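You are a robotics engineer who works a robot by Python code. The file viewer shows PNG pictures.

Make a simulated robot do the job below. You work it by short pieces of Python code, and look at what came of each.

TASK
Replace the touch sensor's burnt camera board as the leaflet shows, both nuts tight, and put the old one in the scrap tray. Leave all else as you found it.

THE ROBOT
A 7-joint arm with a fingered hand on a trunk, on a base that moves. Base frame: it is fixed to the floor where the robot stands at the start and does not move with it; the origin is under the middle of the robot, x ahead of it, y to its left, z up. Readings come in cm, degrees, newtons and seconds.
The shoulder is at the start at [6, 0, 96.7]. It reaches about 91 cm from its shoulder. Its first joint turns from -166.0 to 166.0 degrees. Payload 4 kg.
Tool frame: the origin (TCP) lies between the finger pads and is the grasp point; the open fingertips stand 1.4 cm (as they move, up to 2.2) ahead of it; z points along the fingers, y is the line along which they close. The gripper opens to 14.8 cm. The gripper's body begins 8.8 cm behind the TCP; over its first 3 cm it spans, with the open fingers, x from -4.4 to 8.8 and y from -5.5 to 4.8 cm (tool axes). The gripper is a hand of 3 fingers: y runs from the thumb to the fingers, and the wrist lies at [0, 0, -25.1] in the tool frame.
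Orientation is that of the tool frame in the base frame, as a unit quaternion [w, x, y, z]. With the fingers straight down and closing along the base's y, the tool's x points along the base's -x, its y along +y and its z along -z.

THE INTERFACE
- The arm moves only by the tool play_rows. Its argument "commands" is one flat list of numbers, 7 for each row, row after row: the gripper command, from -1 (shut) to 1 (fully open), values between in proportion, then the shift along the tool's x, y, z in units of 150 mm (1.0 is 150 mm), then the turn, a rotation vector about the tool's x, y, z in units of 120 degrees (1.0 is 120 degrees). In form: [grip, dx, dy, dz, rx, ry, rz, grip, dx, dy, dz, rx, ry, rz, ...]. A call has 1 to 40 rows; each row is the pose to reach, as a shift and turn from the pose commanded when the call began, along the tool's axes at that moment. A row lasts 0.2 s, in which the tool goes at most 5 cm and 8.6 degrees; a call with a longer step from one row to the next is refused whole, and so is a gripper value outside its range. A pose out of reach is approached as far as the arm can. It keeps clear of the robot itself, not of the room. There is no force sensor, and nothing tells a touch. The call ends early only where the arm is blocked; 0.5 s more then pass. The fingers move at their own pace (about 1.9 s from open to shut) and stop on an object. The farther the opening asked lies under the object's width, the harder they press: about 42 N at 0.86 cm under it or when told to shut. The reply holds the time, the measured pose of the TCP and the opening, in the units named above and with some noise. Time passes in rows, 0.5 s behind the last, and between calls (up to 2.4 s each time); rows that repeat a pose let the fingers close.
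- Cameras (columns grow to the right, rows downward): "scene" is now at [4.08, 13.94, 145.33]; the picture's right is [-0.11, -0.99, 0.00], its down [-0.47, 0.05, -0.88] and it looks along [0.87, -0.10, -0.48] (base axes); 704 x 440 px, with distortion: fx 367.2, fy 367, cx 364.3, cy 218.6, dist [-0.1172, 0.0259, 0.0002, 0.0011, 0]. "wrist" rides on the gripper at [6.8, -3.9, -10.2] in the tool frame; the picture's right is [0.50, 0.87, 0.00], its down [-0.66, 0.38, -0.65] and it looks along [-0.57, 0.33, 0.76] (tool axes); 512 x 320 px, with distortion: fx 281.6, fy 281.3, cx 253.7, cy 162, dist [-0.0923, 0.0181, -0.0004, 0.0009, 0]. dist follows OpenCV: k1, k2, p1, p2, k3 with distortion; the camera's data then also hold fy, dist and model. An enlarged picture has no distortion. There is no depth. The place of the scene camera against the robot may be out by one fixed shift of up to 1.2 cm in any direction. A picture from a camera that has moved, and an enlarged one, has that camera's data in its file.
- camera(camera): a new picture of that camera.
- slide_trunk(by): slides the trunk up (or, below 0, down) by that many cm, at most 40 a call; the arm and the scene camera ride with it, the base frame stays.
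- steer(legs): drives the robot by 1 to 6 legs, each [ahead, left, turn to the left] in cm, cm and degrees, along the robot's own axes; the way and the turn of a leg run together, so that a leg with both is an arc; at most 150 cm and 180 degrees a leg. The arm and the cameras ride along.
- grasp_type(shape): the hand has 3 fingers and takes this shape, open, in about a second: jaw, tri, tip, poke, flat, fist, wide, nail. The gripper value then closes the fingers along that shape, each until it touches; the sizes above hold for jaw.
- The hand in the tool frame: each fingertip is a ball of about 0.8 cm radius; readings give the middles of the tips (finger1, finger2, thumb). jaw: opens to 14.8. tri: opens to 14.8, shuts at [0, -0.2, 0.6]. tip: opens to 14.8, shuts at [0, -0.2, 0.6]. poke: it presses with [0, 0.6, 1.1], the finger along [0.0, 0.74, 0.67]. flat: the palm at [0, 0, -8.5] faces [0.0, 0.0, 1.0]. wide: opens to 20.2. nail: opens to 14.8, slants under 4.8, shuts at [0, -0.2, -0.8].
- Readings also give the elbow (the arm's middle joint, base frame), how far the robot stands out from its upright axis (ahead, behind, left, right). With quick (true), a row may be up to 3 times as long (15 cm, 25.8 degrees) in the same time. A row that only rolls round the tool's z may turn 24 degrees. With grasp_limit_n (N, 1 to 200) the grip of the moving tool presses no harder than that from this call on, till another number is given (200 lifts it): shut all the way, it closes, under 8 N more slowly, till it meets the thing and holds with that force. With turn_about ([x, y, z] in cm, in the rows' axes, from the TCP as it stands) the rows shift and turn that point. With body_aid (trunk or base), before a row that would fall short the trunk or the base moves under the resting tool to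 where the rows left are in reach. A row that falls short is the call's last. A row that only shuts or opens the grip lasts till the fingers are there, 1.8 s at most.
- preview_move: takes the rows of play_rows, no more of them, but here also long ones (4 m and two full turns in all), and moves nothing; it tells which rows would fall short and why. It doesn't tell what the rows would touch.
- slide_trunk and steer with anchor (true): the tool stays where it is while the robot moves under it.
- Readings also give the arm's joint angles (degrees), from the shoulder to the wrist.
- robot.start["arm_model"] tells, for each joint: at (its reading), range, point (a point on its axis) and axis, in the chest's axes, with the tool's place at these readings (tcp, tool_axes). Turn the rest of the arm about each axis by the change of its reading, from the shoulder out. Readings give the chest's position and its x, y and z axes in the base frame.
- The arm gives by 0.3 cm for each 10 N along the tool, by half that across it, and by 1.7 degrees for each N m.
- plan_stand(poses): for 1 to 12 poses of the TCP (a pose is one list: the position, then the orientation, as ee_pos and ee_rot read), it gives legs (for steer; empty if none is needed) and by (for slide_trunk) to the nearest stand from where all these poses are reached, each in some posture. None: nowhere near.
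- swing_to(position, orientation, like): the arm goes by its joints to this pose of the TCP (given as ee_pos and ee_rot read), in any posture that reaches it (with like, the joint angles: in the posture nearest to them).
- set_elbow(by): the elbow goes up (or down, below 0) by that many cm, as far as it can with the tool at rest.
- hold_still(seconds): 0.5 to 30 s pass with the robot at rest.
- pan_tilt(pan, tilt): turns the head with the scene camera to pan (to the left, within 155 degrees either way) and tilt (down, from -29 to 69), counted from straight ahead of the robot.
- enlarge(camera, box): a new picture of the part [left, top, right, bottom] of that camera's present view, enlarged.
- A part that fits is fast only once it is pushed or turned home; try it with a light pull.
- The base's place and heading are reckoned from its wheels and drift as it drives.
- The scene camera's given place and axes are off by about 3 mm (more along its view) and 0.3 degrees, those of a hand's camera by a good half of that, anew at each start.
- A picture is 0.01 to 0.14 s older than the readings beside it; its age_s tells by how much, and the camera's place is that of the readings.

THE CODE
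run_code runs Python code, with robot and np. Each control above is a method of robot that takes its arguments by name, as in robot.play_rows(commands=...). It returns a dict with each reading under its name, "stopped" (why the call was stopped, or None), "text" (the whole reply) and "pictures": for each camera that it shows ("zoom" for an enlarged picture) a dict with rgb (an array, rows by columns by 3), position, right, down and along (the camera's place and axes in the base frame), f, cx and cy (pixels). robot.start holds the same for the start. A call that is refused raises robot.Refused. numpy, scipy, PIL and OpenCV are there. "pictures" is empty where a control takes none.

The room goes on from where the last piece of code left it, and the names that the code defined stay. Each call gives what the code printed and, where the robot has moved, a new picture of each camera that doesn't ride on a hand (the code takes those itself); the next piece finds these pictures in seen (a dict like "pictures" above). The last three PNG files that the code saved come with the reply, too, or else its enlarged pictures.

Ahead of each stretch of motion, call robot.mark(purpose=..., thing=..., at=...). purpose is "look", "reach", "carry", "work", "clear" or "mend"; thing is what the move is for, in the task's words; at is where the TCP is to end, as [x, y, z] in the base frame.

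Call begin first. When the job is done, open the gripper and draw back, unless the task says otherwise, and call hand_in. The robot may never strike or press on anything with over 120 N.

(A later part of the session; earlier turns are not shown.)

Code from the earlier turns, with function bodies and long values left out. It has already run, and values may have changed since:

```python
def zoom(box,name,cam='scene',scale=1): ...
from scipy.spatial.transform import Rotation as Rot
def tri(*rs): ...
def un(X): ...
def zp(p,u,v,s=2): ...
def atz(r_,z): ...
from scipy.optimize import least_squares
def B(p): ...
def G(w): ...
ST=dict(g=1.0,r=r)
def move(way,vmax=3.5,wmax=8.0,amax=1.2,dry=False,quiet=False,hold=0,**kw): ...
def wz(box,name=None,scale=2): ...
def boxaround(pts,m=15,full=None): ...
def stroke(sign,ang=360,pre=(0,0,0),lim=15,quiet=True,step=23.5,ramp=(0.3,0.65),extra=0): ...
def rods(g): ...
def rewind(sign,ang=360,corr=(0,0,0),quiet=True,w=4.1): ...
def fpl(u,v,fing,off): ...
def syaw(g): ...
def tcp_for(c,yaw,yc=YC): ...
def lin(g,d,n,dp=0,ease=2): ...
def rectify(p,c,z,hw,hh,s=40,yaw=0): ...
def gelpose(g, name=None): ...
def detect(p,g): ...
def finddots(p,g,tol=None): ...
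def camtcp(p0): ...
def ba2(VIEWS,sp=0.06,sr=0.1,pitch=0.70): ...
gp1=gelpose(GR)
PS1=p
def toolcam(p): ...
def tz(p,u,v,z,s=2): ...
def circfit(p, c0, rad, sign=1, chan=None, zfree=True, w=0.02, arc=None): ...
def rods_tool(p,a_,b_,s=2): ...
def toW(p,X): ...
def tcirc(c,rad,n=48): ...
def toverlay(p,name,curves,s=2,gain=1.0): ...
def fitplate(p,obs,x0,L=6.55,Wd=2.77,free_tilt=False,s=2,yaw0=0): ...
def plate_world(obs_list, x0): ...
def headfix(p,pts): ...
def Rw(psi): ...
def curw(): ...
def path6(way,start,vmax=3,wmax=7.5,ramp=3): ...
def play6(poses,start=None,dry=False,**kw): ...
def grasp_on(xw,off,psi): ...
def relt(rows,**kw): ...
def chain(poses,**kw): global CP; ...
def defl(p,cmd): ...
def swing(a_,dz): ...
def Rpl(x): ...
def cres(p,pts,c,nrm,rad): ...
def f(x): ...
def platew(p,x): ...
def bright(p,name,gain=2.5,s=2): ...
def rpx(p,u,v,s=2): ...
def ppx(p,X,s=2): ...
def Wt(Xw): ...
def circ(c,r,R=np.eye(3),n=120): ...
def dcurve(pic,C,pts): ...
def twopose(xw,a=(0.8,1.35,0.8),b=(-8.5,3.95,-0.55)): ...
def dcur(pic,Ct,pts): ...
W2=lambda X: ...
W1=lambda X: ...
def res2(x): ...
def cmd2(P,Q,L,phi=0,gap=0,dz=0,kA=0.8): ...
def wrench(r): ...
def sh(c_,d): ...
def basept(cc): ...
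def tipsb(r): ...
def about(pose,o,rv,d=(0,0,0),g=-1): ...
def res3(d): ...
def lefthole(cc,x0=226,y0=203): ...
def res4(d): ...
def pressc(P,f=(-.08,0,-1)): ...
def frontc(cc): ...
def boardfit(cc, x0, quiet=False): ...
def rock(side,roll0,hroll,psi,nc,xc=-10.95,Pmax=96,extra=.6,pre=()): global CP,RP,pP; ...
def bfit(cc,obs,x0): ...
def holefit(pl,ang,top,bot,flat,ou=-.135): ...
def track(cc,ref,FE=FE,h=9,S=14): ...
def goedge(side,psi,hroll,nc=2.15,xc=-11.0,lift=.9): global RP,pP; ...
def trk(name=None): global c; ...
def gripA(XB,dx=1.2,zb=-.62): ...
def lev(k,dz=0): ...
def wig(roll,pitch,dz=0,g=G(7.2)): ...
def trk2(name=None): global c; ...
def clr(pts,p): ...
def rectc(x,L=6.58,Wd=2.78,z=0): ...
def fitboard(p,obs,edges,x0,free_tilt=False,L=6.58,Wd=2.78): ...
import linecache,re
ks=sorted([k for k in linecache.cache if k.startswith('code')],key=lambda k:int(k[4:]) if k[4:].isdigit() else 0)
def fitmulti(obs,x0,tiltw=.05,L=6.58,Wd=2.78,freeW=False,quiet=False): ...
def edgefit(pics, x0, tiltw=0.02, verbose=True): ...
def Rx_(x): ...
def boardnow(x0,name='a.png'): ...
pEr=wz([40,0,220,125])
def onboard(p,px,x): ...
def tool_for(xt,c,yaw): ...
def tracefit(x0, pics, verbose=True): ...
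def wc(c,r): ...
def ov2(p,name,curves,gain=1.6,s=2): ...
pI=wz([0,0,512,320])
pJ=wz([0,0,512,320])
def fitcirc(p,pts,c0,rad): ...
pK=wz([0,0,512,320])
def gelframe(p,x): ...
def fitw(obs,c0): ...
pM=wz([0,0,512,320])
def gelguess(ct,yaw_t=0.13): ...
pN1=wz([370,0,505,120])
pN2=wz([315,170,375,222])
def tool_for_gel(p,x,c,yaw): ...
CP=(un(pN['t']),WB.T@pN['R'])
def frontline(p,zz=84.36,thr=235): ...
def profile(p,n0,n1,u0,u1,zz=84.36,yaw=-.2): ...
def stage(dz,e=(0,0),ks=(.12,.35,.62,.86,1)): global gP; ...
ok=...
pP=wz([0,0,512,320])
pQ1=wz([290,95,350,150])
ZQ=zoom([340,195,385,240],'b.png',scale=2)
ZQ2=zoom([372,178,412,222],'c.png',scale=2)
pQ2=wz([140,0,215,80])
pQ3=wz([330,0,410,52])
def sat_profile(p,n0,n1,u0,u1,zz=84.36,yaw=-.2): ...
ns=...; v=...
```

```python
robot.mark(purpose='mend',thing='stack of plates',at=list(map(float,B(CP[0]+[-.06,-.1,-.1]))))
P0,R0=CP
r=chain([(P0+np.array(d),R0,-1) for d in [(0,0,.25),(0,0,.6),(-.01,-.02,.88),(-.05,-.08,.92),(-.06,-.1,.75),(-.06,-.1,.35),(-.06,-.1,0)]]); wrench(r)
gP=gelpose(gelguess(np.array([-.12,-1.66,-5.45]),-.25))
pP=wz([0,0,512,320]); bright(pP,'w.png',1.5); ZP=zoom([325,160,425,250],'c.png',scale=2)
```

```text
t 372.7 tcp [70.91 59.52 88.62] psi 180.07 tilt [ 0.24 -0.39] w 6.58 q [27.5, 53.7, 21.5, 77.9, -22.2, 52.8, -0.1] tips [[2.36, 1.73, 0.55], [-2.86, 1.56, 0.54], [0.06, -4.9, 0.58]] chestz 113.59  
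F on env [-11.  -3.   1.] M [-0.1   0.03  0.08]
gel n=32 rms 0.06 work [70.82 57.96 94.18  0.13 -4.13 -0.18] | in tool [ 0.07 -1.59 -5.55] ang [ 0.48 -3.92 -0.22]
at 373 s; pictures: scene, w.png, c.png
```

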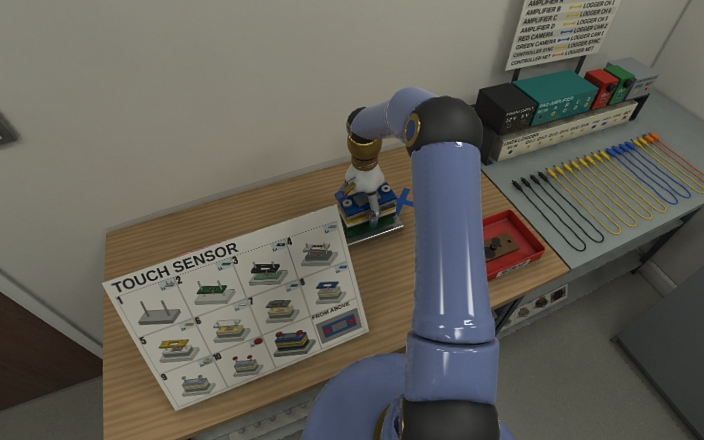

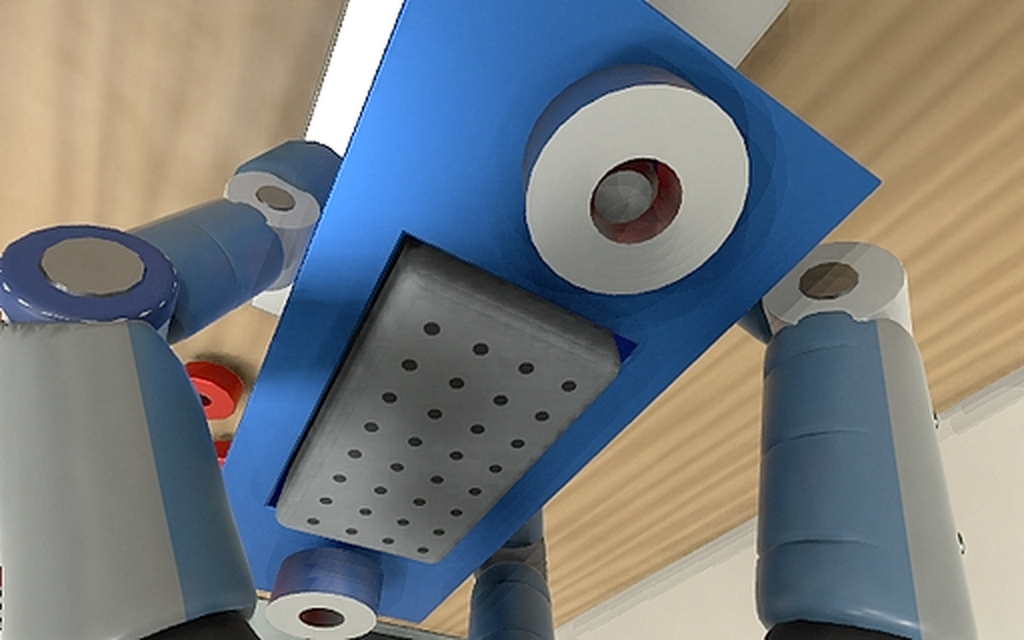

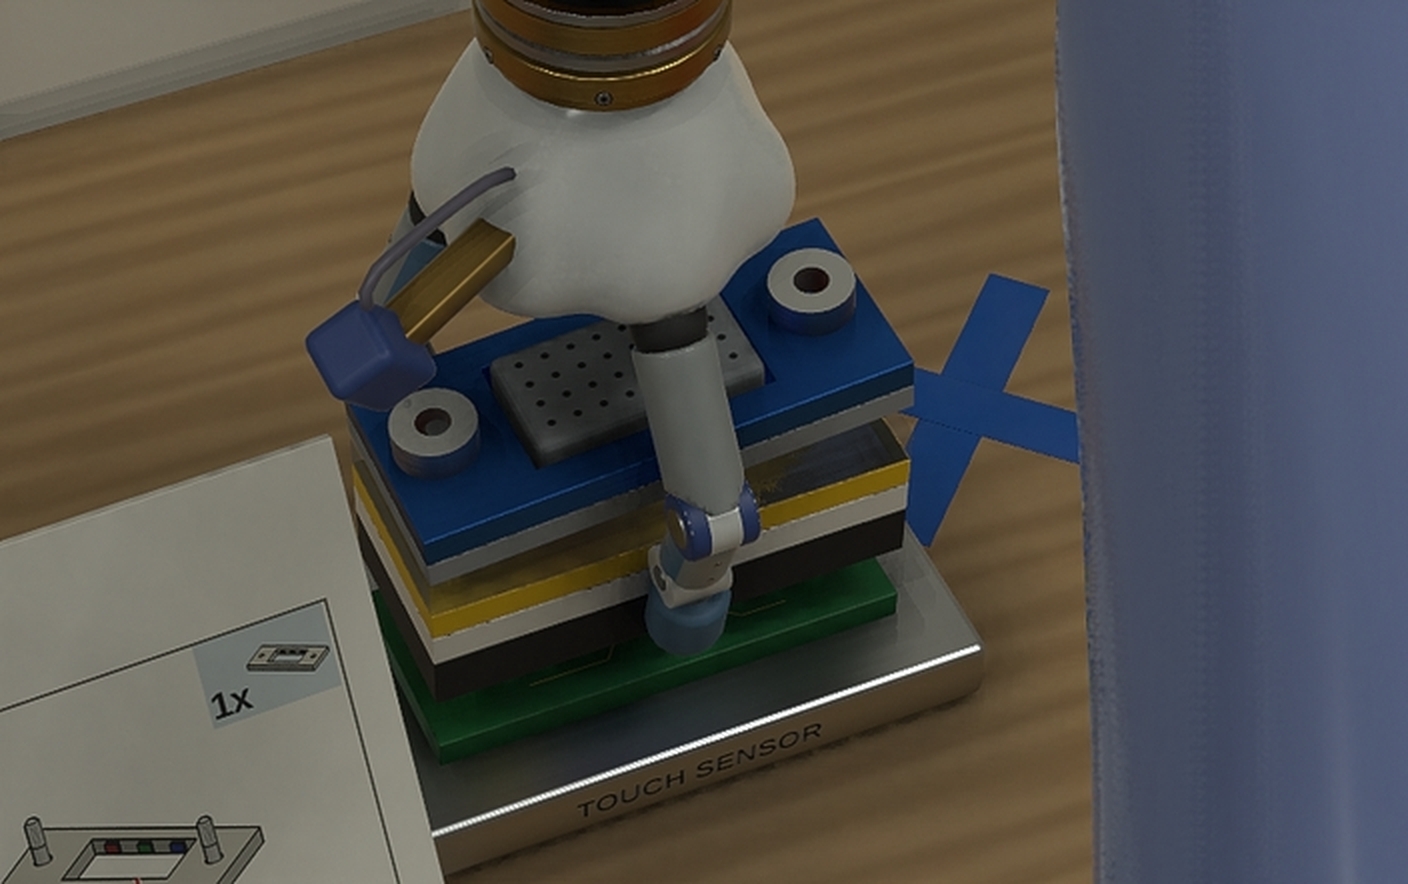

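```python
pR1=wz([288,72,348,128]); bright(pR1,'a.png',1.8)
pR2=wz([118,132,158,168]); bright(pR2,'b.png',1.2)
pR3=wz([140,0,215,80]); pR4=wz([330,0,410,52])
ns,v=profile(pR3,53.1,53.5,67,72); print('front',' '.join('%.2f:%d'%(a,b) for a,b in zip(ns,np.nan_to_num(v))))
ns,v=sat_profile(pR4,62.4,62.85,63.3,64.3); print('back',' '.join('%.2f:%d'%(a,b) for a,b in zip(ns,np.nan_to_num(v))))
ZR2=zoom([372,178,412,222],'c.png',scale=2); bright(ZR2,'c.png',1.8)
```

```text
front 53.10:58 53.12:58 53.15:58 53.17:63 53.20:57 53.22:56 53.25:63 53.27:79 53.30:63 53.32:81 53.35:216 53.37:197 53.40:244 53.42:239 53.45:239 53.47:238
back 62.40:87 62.42:85 62.45:84 62.47:83 62.50:71 62.52:65 62.55:46 62.57:51 62.60:50 62.62:50 62.65:51 62.67:51 62.70:52 62.72:52 62.75:52 62.77:51 62.80:51 62.82:51 62.85:51
at 373 s; pictures: a.png, b.png, c.png
```

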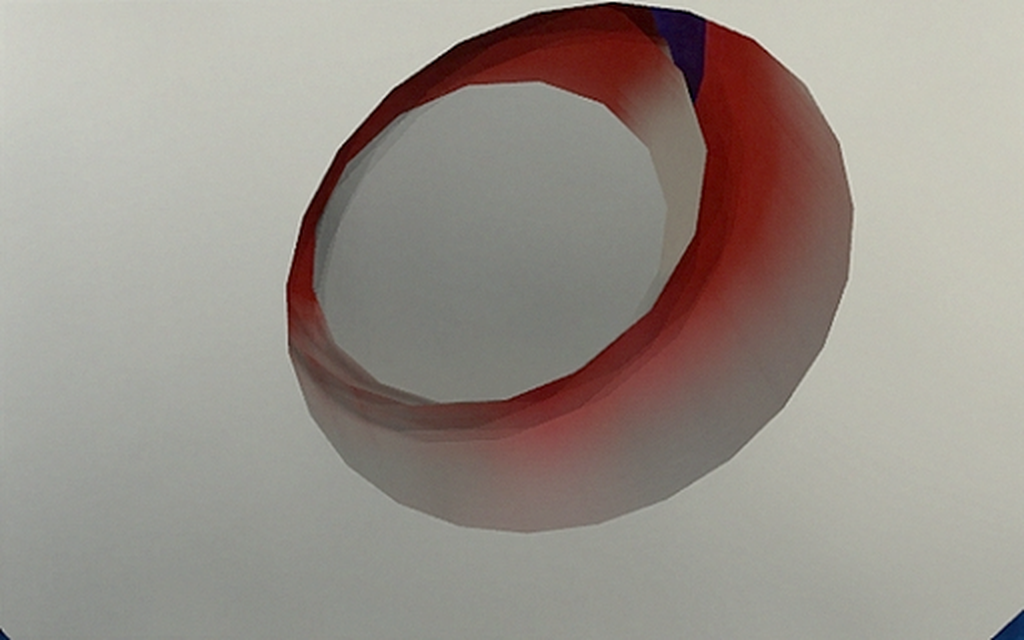

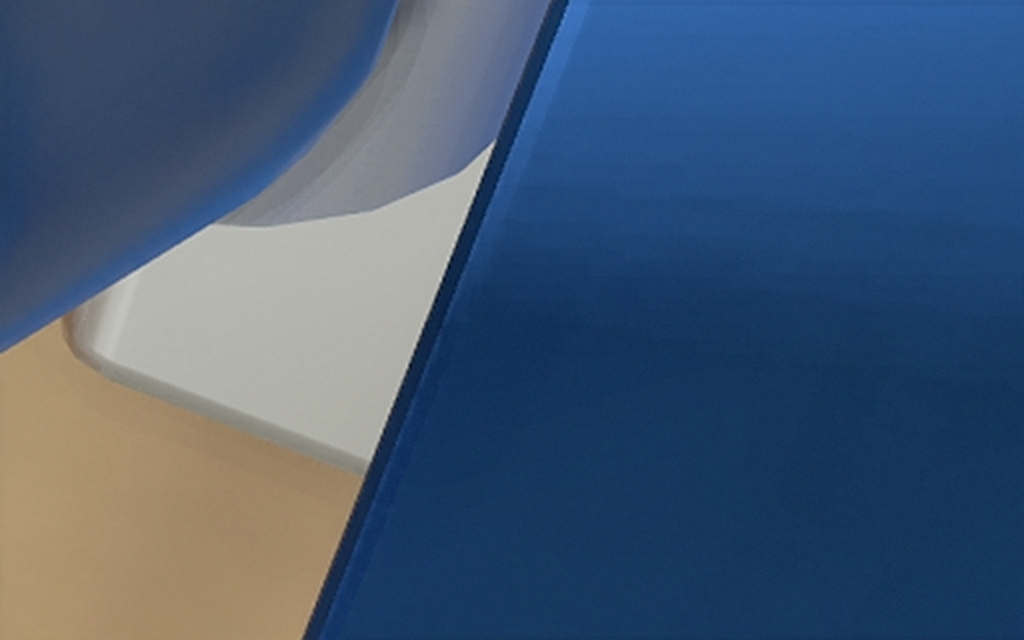

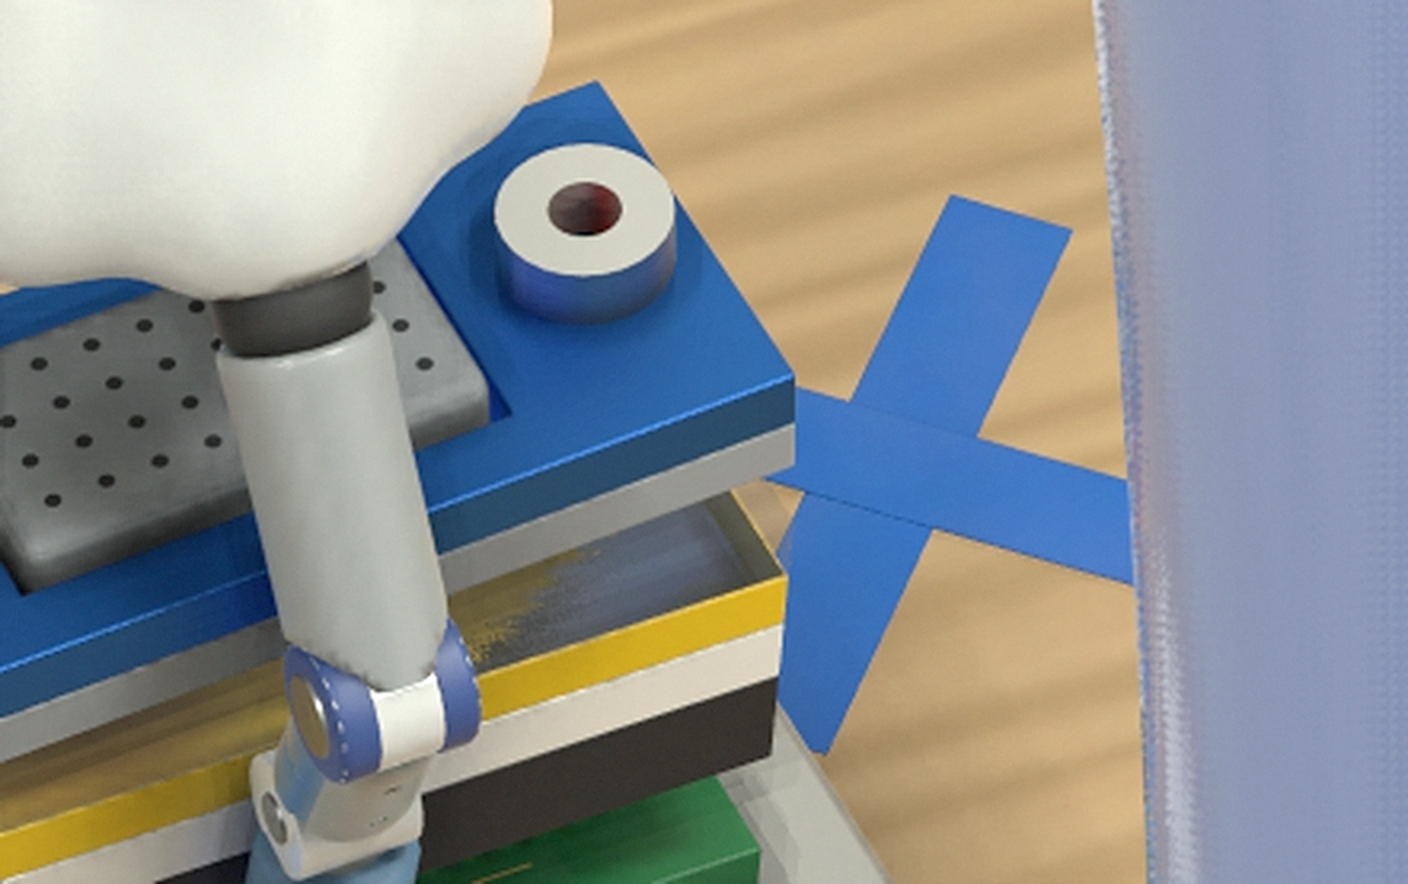

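```python
pts=[(313,290),(540,82),(667,210),(410,404),(510,399),(345,165),(650,148),(628,325)]
for z in (93.85,93.95,94.05):
    zt=float((pR1['R'].T@(B([65.7,57.93,z])-pR1['t']))[2]); c,rad=fitcirc(pR1,pts,[5.2,-1.6,zt],.3); print(z,toW(pR1,c).round(3),round(rad,3))
print('right edge',[un(atz(zp(pR2,*px),84.3)).round(2).tolist() for px in [(110,377),(367,474)]],'earlier',[un(atz(zp(pEr,*px),84.3)).round(2).tolist() for px in [(110,156),(300,343),(470,514)]])
x=gP[0]; Rg=Rot.from_euler('xyz',x[3:],degrees=True).as_matrix()
for nm,dz in (('gel bottom',-2.29),('gel top',-1.39),('blue top',-.49)): print(nm,[(x[:3]+Rg@[s*5.2,0,dz]).round(2).tolist() for s in(-1,1)])
print(CP[0])
```

```text
93.85 [65.78 57.94 93.85] 0.308
93.95 [65.74 57.9  93.95] 0.302
94.05 [65.71 57.85 94.05] 0.296
right edge [[79.17, 53.39, 84.3], [79.17, 54.37, 84.3]] earlier [[79.15, 53.54, 84.3], [79.14, 57.54, 84.3], [79.19, 61.9, 84.3]]
gel bottom [[65.8, 57.98, 91.52], [76.17, 57.95, 92.27]]
gel top [[65.73, 57.98, 92.42], [76.1, 57.95, 93.17]]
blue top [[65.67, 57.98, 93.32], [76.04, 57.95, 94.06]]
[70.74 59.47 88.64]
at 373 s; pictures: none, as the robot has not moved
```

```python
P0,R0=CP
r=chain([(P0+np.array(d),R0,-1) for d in [(0,0,.25),(0,0,.65),(0,0,1.0),(0,0,1.12),(-.02,-.03,1.15),(-.05,-.07,1.15)]]); wrench(r)
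def offsets():
    g=gelpose(gelguess(np.array([-.08,-1.62,-5.15]),-.25)); x=g[0]; Rg=Rot.from_euler('xyz',x[3:],degrees=True).as_matrix()
    a=wz([140,0,215,80]); b=wz([325,0,405,52]); c=wz([118,120,162,168])
    ns,v=profile(a,53.1,53.5,67,72); print('front',' '.join('%.2f:%d'%(a_,b_) for a_,b_ in zip(ns,np.nan_to_num(v))))
    ns,v=sat_profile(b,62.4,62.85,63.5,64.2); print('back',' '.join('%.2f:%d'%(a_,b_) for a_,b_ in zip(ns,np.nan_to_num(v))))
    print('gel bottom',[(x[:3]+Rg@[s*5.2,0,-2.29]).round(2).tolist() for s in(-1,1)]); bright(c,'b.png',1.2); return g,c
gP,pS=offsets()
ZR2=zoom([340,178,412,240],'c.png',scale=2); bright(ZR2,'c.png',1.8)
```

```text
t 374.0 tcp [70.65 59.49 89.81] psi 180.07 tilt [ 0.18 -0.29] w 6.57 q [27.8, 52.5, 21.8, 78.2, -21.7, 53.6, -0.4] tips [[2.36, 1.73, 0.55], [-2.86, 1.7, 0.55], [0.06, -4.9, 0.58]] chestz 113.73  
F on env [ 3. -6. -1.] M [-0.16 -0.    0.08]
gel n=32 rms 0.04 work [70.78 57.95 94.93  0.06  0.22 -0.1 ] | in tool [-0.14 -1.57 -5.11] ang [ 0.4   0.34 -0.1 ]
front 53.10:60 53.12:60 53.15:60 53.17:61 53.20:58 53.22:58 53.25:68 53.27:89 53.30:66 53.32:87 53.35:227 53.37:213 53.40:244 53.42:239 53.45:239 53.47:238
back 62.40:89 62.42:89 62.45:88 62.47:88 62.50:87 62.52:85 62.55:85 62.57:82 62.60:71 62.62:67 62.65:49 62.67:53 62.70:53 62.72:53 62.75:52 62.77:53 62.80:54 62.82:53 62.85:54
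gel bottom [[65.57, 57.96, 92.65], [75.97, 57.95, 92.62]]
at 374 s; pictures: scene, b.png, c.png
```

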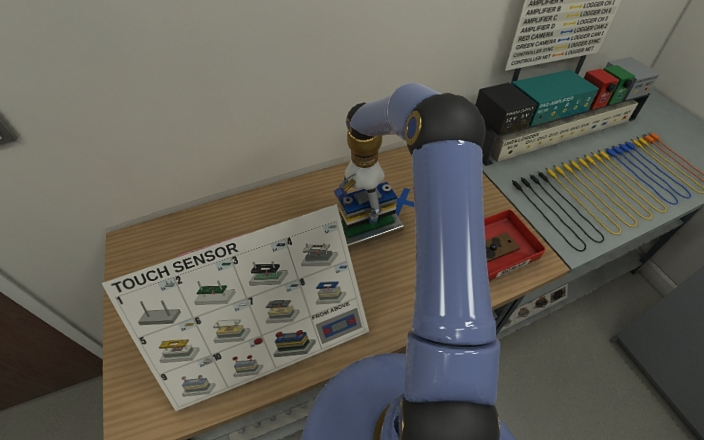

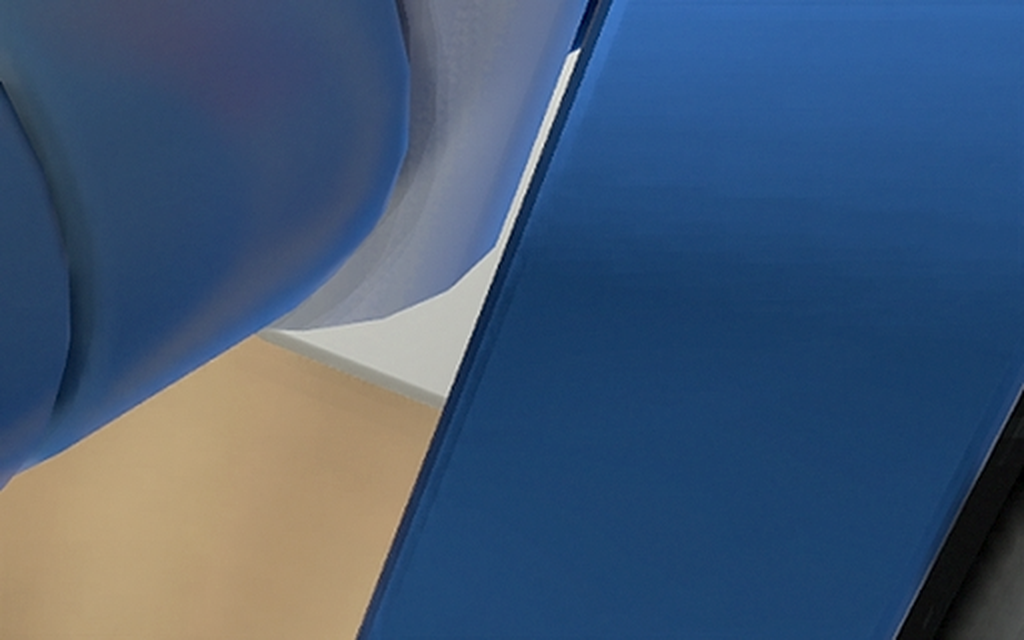

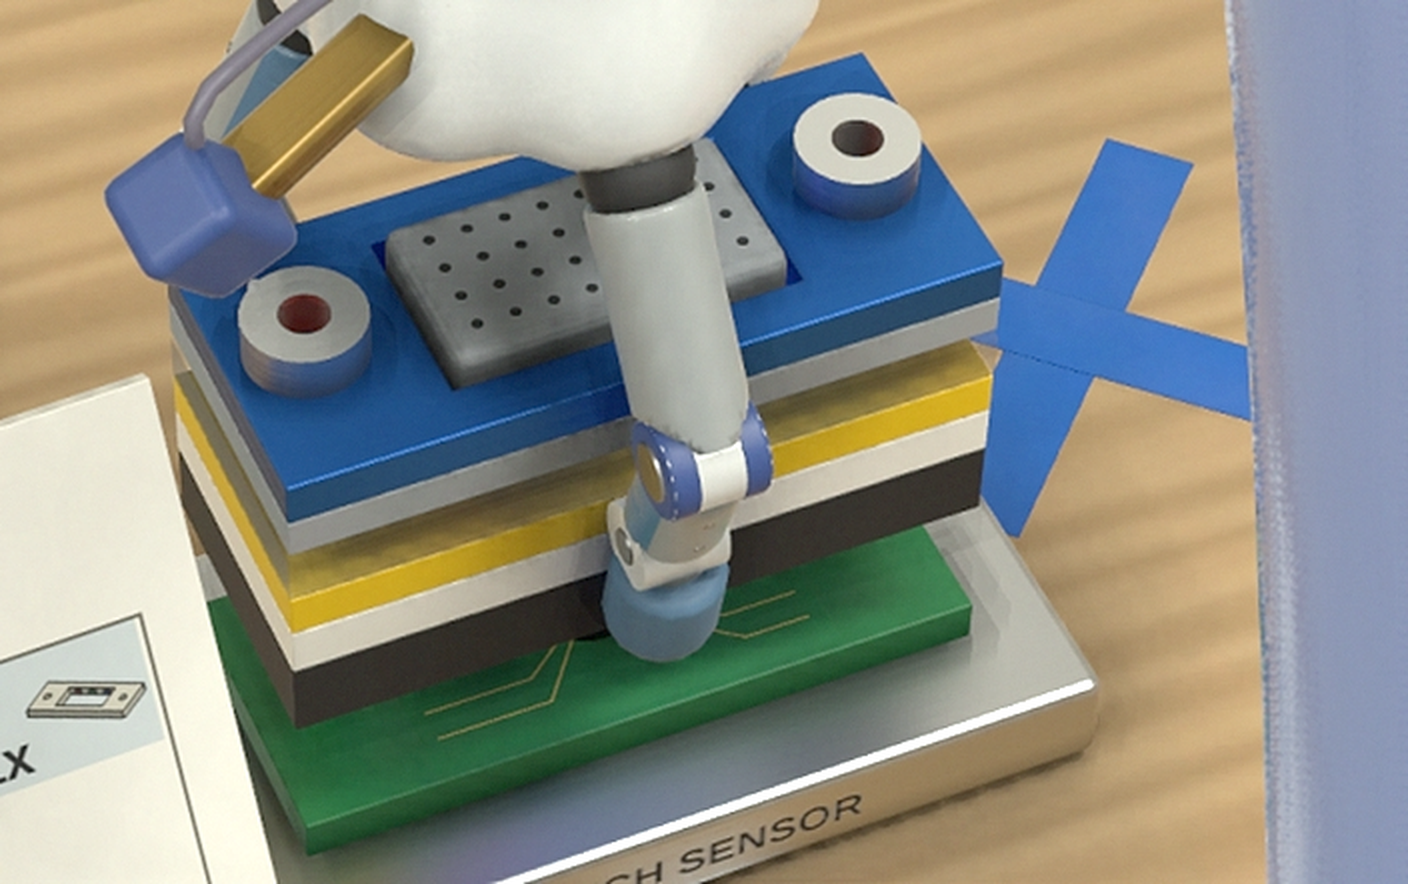

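```python
print('right edge',[un(atz(zp(pS,*px),84.3)).round(2).tolist() for px in [(262,339),(440,408)]])
pS1=wz([288,72,348,128]); bright(pS1,'a.png',2.2)
pS2=wz([325,0,405,52]); bright(pS2,'b.png',1.4)
```

```text
right edge [[79.16, 53.39, 84.3], [79.15, 54.35, 84.3]]
at 374 s; pictures: a.png, b.png
```

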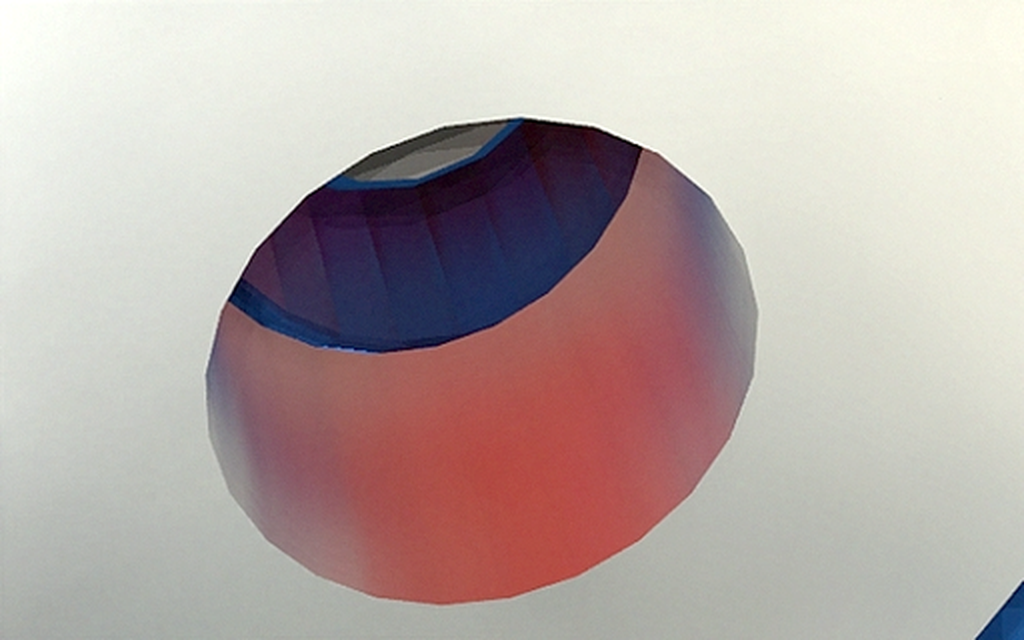

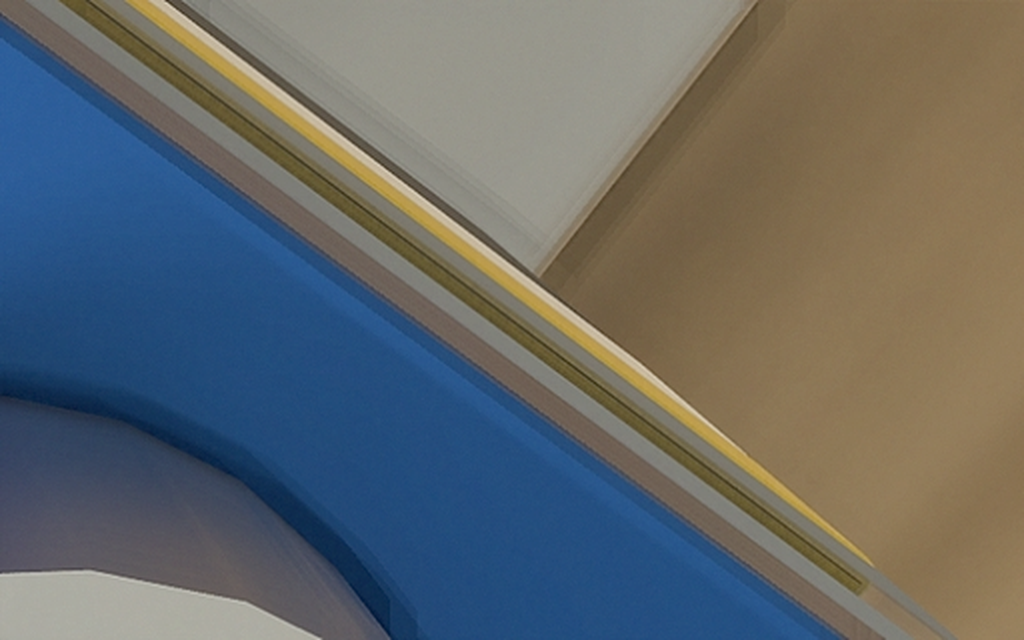

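```python
ref=gP; ok=stage(1.05,ks=(.12,.3,.5,.75,1)); print(ok)
pP=wz([0,0,512,320]); bright(pP,'w.png',1.5); ZP=zoom([340,178,412,240],'c.png',scale=2); bright(ZP,'c.png',1.8)
```

```text
t 375.4 tcp [70.73 59.45 88.94] psi 180.07 tilt [ 0.18 -0.29] w 6.56 q [27.5, 53.5, 21.4, 78.3, -22.0, 52.6, -0.2] tips [[2.36, 1.73, 0.55], [-2.86, 1.7, 0.55], [0.06, -4.9, 0.58]] chestz 113.73  
F on env [-2. -3. -7.] M [-0.16 -0.    0.08]
gel n=32 rms 0.03 work [70.85 57.92 94.05  0.12  0.07 -0.1 ] | in tool [-0.14 -1.56 -5.1 ] ang [ 0.43  0.25 -0.09]
True
at 375 s; pictures: scene, w.png, c.png
```

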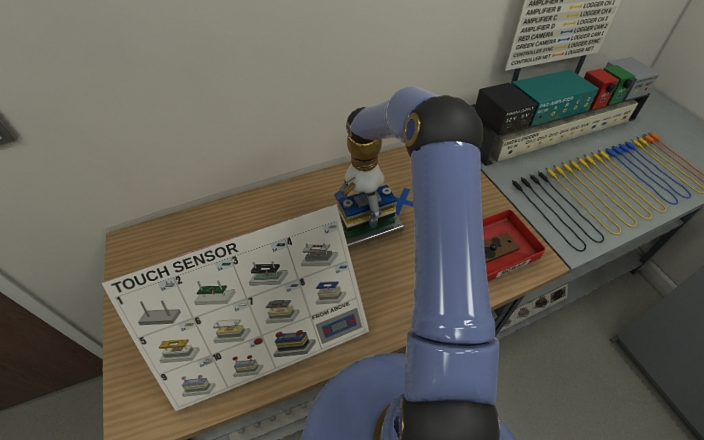

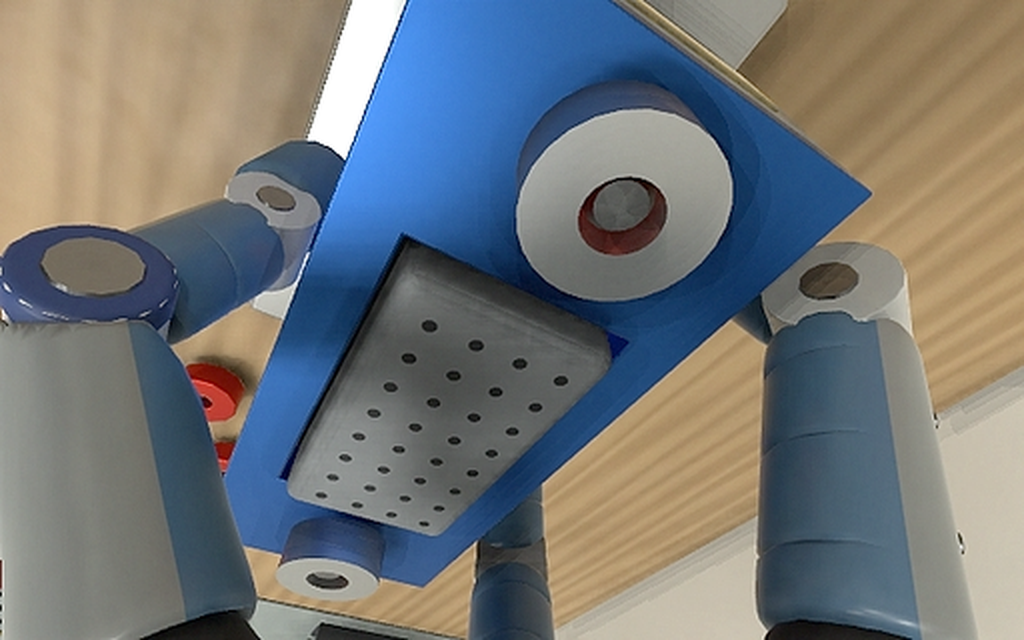

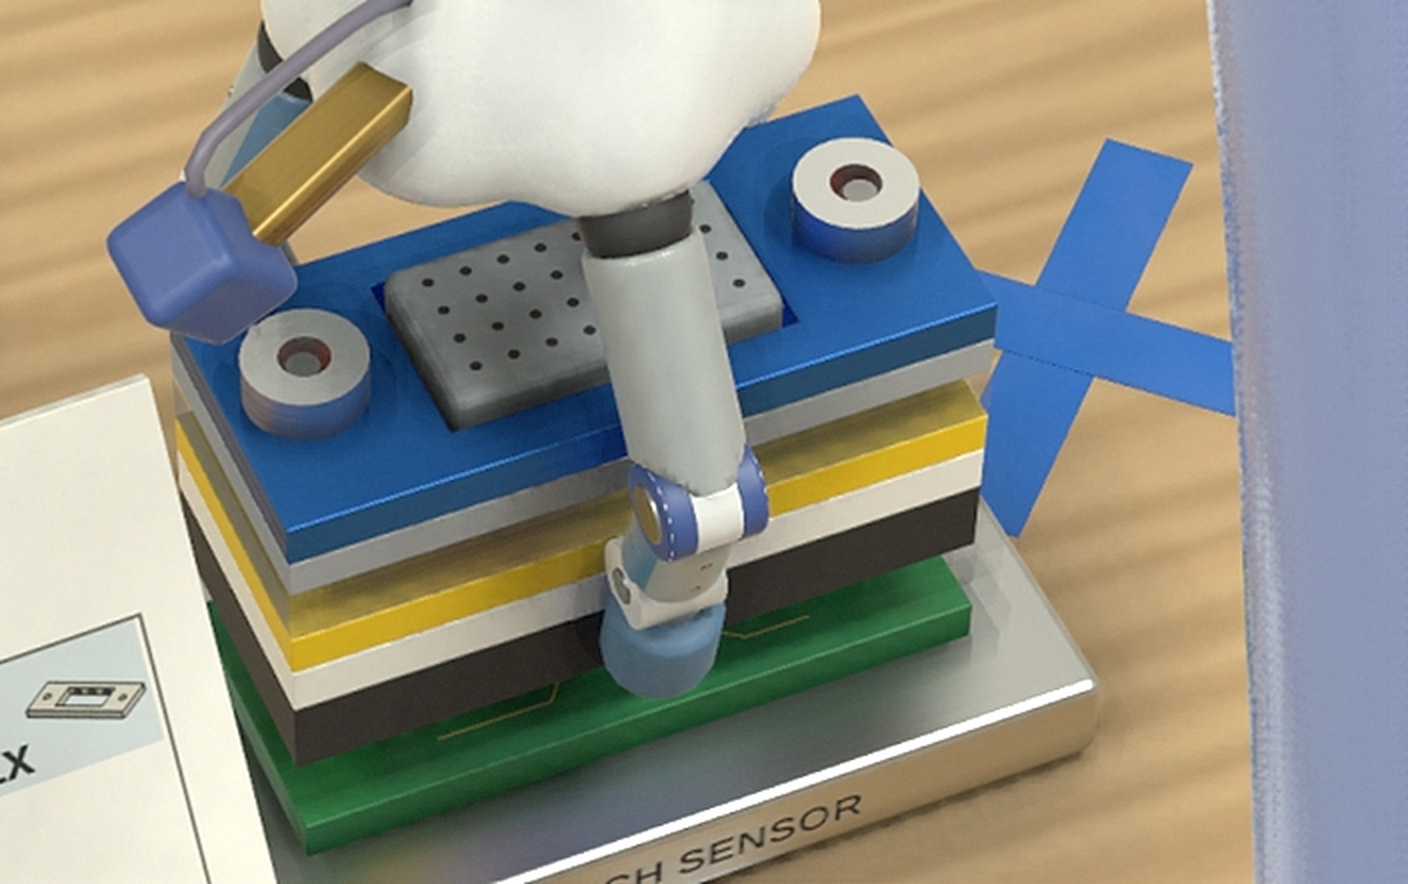

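```python
robot.mark(purpose='carry',thing='stack of plates',at=list(map(float,B(CP[0]+[0,0,-2.0]))))
ref=gP; ok=stage(1.0,ks=(.15,.42,.72,1))
if ok: ref=gP; ok=stage(.95,ks=(.2,.5,.8,1))
print(ok)
pP=wz([0,0,512,320]); bright(pP,'w.png',1.5); ZP=zoom([340,178,412,240],'c.png',scale=2); bright(ZP,'c.png',1.8)
```

```text
t 376.5 tcp [70.71 59.52 87.82] psi 180.07 tilt [ 0.18 -0.29] w 6.56 q [28.1, 54.5, 22.4, 78.3, -23.5, 52.0, 0.8] tips [[2.36, 1.73, 0.55], [-2.86, 1.7, 0.55], [0.06, -4.9, 0.58]] chestz 113.56  
F on env [-1. -8. -3.] M [-0.16 -0.    0.08]
gel n=32 rms 0.04 work [70.85 57.99 92.91  0.08  0.21 -0.08] | in tool [-0.16 -1.56 -5.08] ang [ 0.42  0.31 -0.08]
t 377.6 tcp [70.68 59.51 86.91] psi 180.07 tilt [ 0.08 -0.35] w 6.62 q [27.9, 55.6, 22.1, 78.2, -23.7, 51.1, 0.9] tips [[2.36, 1.73, 0.55], [-2.86, 1.7, 0.55], [0.06, -4.9, 0.58]] chestz 113.56  
F on env [ 1. -7. -4.] M [-0.12 -0.06  0.08]
gel n=32 rms 0.04 work [70.81 58.   92.03  0.2  -0.04 -0.03] | in tool [-0.14 -1.54 -5.11] ang [ 0.54  0.06 -0.07]
True
at 378 s; pictures: scene, w.png, c.png
```

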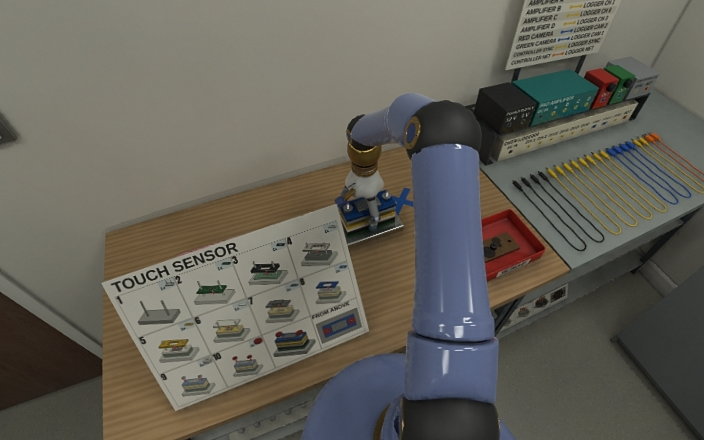

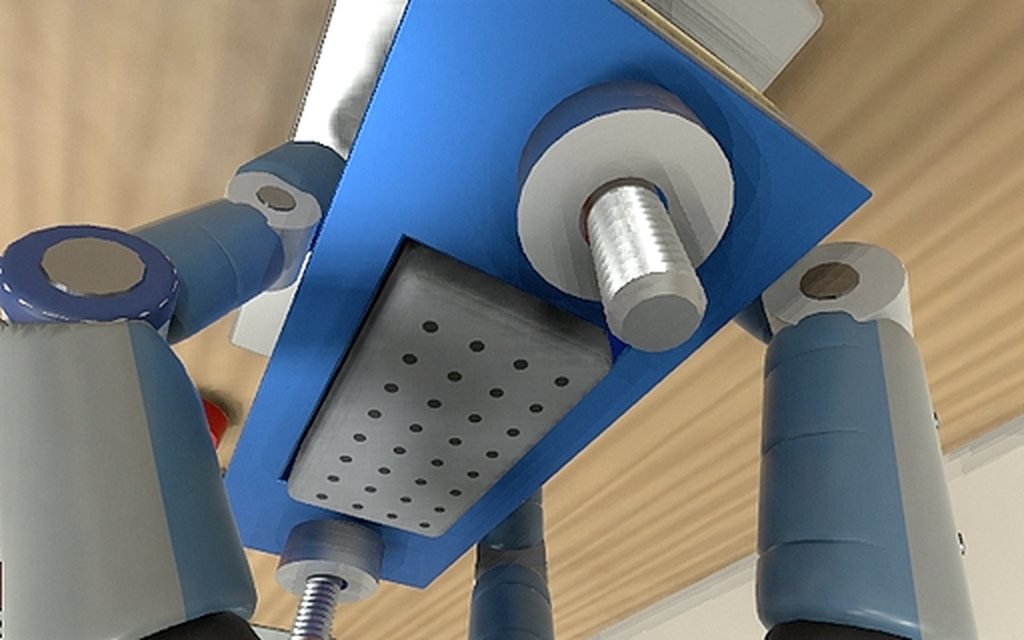

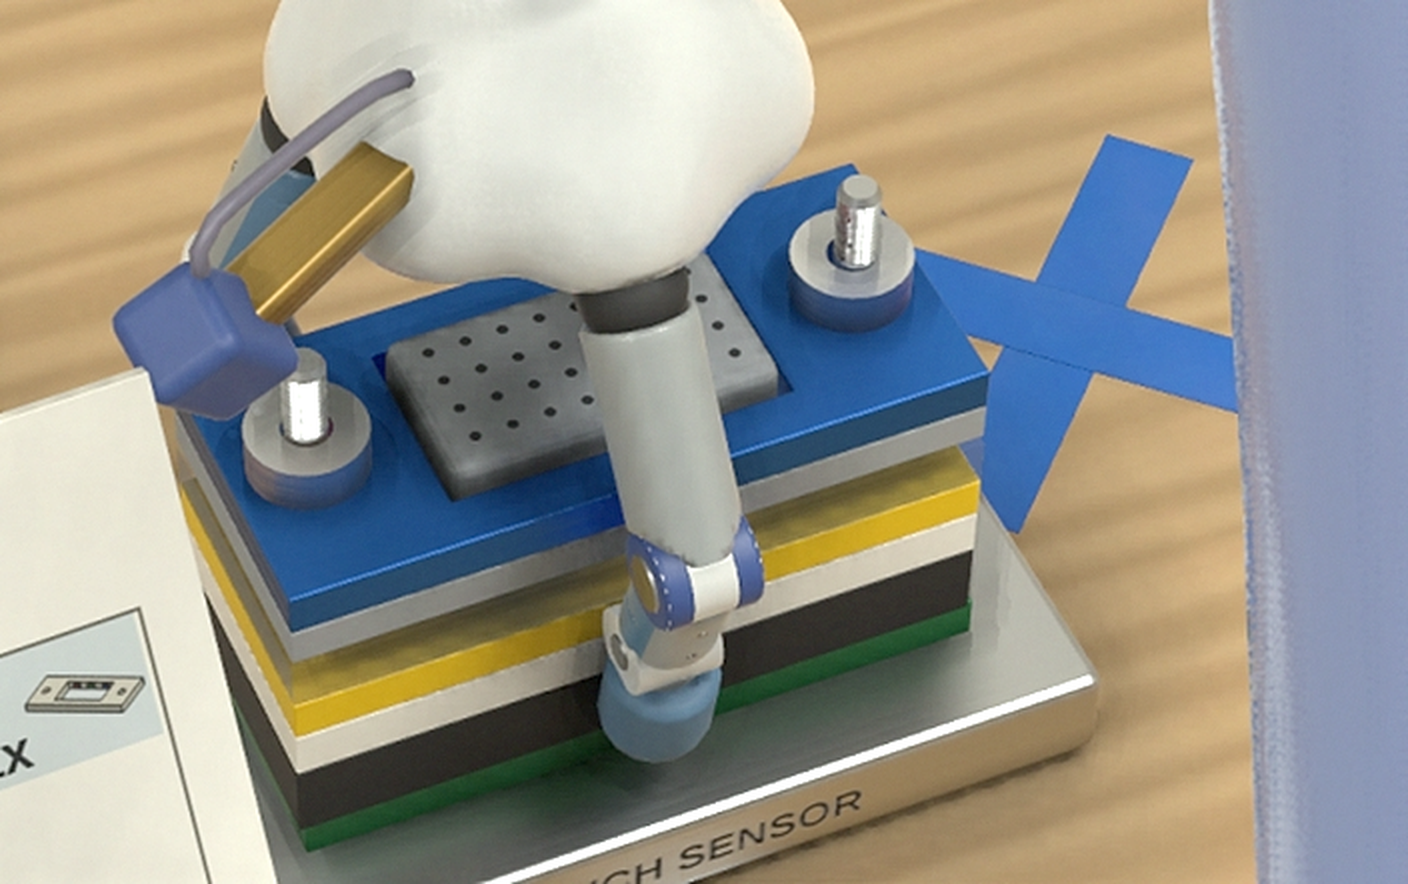

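```python
def rodrel(p,gx,pts):
    ct_,Rt=gelframe(p,gx)
    s=least_squares(lambda y:dcur(p,circ(y,.3)@Rt.T+ct_,pts),[-5.2,0,2.05]); return s.x
print('now',rodrel(pP,gP[0],[(622,328),(698,316),(665,295),(655,351),(636,301),(685,342)]).round(2),'original',rodrel(PS1,gp1[0],[(682,354),(757,343),(725,322),(714,378),(697,328),(745,368)]).round(2))
for nm,p,pxs in (('pJ',pJ,[(599,414),(567,471)]),('pK',pK,[(627,568),(584,619)]),('pM',pM,[(622,535),(581,588)])):
    print(nm,[un(atz(zp(p,*px),83.45)).round(2).tolist() for px in pxs])
print(tri(zp(pJ,599,414),zp(pK,627,568),zp(pM,622,535),zp(pI,120,212))); print(un(tri(zp(pJ,599,414),zp(pK,627,568),zp(pM,622,535),zp(pI,120,212))[0]))
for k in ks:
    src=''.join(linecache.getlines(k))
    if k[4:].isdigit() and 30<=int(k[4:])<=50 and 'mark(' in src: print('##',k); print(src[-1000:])
```

```text
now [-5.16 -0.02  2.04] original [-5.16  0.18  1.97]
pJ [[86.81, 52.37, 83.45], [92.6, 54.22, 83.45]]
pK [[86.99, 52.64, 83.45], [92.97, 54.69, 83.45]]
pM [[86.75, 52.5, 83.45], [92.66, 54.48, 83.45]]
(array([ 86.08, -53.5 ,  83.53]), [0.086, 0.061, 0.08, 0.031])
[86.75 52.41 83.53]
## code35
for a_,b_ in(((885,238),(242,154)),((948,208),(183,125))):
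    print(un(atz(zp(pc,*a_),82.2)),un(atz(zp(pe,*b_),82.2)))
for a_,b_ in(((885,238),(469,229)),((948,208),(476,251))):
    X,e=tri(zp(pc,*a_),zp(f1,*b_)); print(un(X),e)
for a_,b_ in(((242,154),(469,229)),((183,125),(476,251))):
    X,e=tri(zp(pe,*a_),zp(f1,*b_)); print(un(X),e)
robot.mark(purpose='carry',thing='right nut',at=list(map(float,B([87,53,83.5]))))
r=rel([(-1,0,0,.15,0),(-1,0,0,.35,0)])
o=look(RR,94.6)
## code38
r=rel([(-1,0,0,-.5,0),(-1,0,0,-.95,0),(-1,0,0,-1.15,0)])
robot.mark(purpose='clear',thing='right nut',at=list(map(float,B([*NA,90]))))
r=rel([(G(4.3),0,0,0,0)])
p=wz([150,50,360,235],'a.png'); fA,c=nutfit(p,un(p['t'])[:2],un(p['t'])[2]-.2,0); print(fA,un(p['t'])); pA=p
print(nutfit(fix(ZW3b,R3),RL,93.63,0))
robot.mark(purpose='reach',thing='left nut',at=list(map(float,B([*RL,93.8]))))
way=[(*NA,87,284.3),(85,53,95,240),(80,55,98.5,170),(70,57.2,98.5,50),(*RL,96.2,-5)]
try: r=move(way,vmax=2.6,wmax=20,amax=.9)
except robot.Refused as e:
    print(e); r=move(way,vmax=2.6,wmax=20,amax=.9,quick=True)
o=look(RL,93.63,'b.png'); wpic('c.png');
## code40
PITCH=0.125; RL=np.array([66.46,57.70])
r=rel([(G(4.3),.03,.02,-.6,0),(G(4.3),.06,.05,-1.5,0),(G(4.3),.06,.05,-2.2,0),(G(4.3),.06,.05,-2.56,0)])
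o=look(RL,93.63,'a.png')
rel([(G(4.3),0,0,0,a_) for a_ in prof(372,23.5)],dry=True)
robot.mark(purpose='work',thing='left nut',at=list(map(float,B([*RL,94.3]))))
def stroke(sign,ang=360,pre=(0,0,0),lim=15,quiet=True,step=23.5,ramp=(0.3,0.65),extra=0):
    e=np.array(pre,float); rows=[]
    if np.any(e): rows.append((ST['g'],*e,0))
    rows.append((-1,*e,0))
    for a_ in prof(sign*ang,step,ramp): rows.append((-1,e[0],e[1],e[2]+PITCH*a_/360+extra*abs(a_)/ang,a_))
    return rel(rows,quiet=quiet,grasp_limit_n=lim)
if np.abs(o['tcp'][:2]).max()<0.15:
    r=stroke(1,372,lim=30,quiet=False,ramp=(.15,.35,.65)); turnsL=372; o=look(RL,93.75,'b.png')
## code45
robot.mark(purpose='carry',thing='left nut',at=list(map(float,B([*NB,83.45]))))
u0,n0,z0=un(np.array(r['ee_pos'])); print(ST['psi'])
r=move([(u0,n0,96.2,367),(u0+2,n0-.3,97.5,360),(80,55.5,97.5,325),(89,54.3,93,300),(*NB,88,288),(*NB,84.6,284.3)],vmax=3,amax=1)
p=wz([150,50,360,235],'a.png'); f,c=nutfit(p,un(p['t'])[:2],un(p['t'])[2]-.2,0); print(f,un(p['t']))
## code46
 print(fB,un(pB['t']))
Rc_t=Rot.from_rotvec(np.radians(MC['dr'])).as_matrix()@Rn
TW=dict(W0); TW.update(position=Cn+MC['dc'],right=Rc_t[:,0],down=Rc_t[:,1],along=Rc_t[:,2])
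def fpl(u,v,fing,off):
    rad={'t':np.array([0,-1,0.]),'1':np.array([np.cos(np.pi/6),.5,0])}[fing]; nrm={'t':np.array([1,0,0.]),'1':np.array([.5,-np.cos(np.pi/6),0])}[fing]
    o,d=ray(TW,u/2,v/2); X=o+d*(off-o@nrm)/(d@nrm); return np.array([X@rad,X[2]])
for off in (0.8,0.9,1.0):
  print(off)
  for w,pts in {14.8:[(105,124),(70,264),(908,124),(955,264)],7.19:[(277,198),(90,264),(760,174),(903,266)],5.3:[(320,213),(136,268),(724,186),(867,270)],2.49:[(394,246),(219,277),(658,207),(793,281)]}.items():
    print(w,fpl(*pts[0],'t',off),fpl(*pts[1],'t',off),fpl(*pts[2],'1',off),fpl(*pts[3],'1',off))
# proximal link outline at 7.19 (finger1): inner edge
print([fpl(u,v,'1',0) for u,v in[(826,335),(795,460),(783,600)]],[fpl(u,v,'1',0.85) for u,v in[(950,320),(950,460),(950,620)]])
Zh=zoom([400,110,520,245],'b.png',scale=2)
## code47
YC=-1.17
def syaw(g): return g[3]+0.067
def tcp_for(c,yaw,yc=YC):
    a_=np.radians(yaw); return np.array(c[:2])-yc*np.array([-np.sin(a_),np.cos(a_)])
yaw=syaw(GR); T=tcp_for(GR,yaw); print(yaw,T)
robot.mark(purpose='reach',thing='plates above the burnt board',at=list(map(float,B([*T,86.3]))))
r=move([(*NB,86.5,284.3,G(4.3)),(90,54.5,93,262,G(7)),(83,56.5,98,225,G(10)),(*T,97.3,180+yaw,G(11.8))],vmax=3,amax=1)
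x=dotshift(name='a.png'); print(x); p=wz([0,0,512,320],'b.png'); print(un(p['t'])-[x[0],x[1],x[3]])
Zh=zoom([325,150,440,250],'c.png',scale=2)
at 378 s; pictures: none, as the robot has not moved
```

```python
robot.mark(purpose='clear',thing='stack of plates',at=list(map(float,B(CP[0]+[0,0,9.5]))))
P0,R0=CP; g=G(10.6)
r=chain([(P0,R0,g)]+[(P0+[0,-.25*min(1,dz/2),dz],R0,g) for dz in (.5,1.8,4.0,6.6,8.6,9.6)])
gT=gelpose(np.array([70.85,57.95,91.93,-.05,.70])); pT=wz([0,0,512,320]); bright(pT,'a.png',1.5)
ST['psi']=180.1; NA=np.array([86.75,52.4])
robot.mark(purpose='reach',thing='right nut',at=list(map(float,B([*NA,83.65]))))
r=move([(76,57.3,97.2,196,G(8.5)),(83.5,53.8,95,222,G(6)),(86.4,52.5,90,245,G(4.7)),(*NA,85.8,254.3,G(4.4))],vmax=3.2)
pU=wz([150,50,360,235]); bright(pU,'w.png',1.5); ZP=zoom([325,160,425,250],'c.png',scale=2)
```

```text
t 380.4 tcp [70.68 59.09 96.51] psi 179.97 tilt [ 0.18 -0.29] w 10.75 q [29.2, 46.2, 24.2, 77.2, -20.0, 61.0, -1.5] tips [[5.34, 3.11, 0.59], [-5.29, 3.07, 0.55], [-0.01, -6.11, 0.64]] chestz 113.54  
gel n=32 rms 0.02 work [70.79 57.92 91.96  0.06  0.   -0.09] | in tool [-0.1  -1.15  4.56] ang [ 0.42  0.13 -0.06]
t 383.3 tcp [86.8  52.55 85.78] psi 254.48 tilt [-0.23 -0.28] w 4.29 q [53.4, 60.2, 34.9, 78.1, -38.0, 53.8, -83.5] tips [[2.55, 1.47, 0.62], [-2.63, 1.5, 0.64], [-0.03, -2.85, 0.65]] chestz 113.69
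at 383 s; pictures: scene, a.png, w.png, c.png
```

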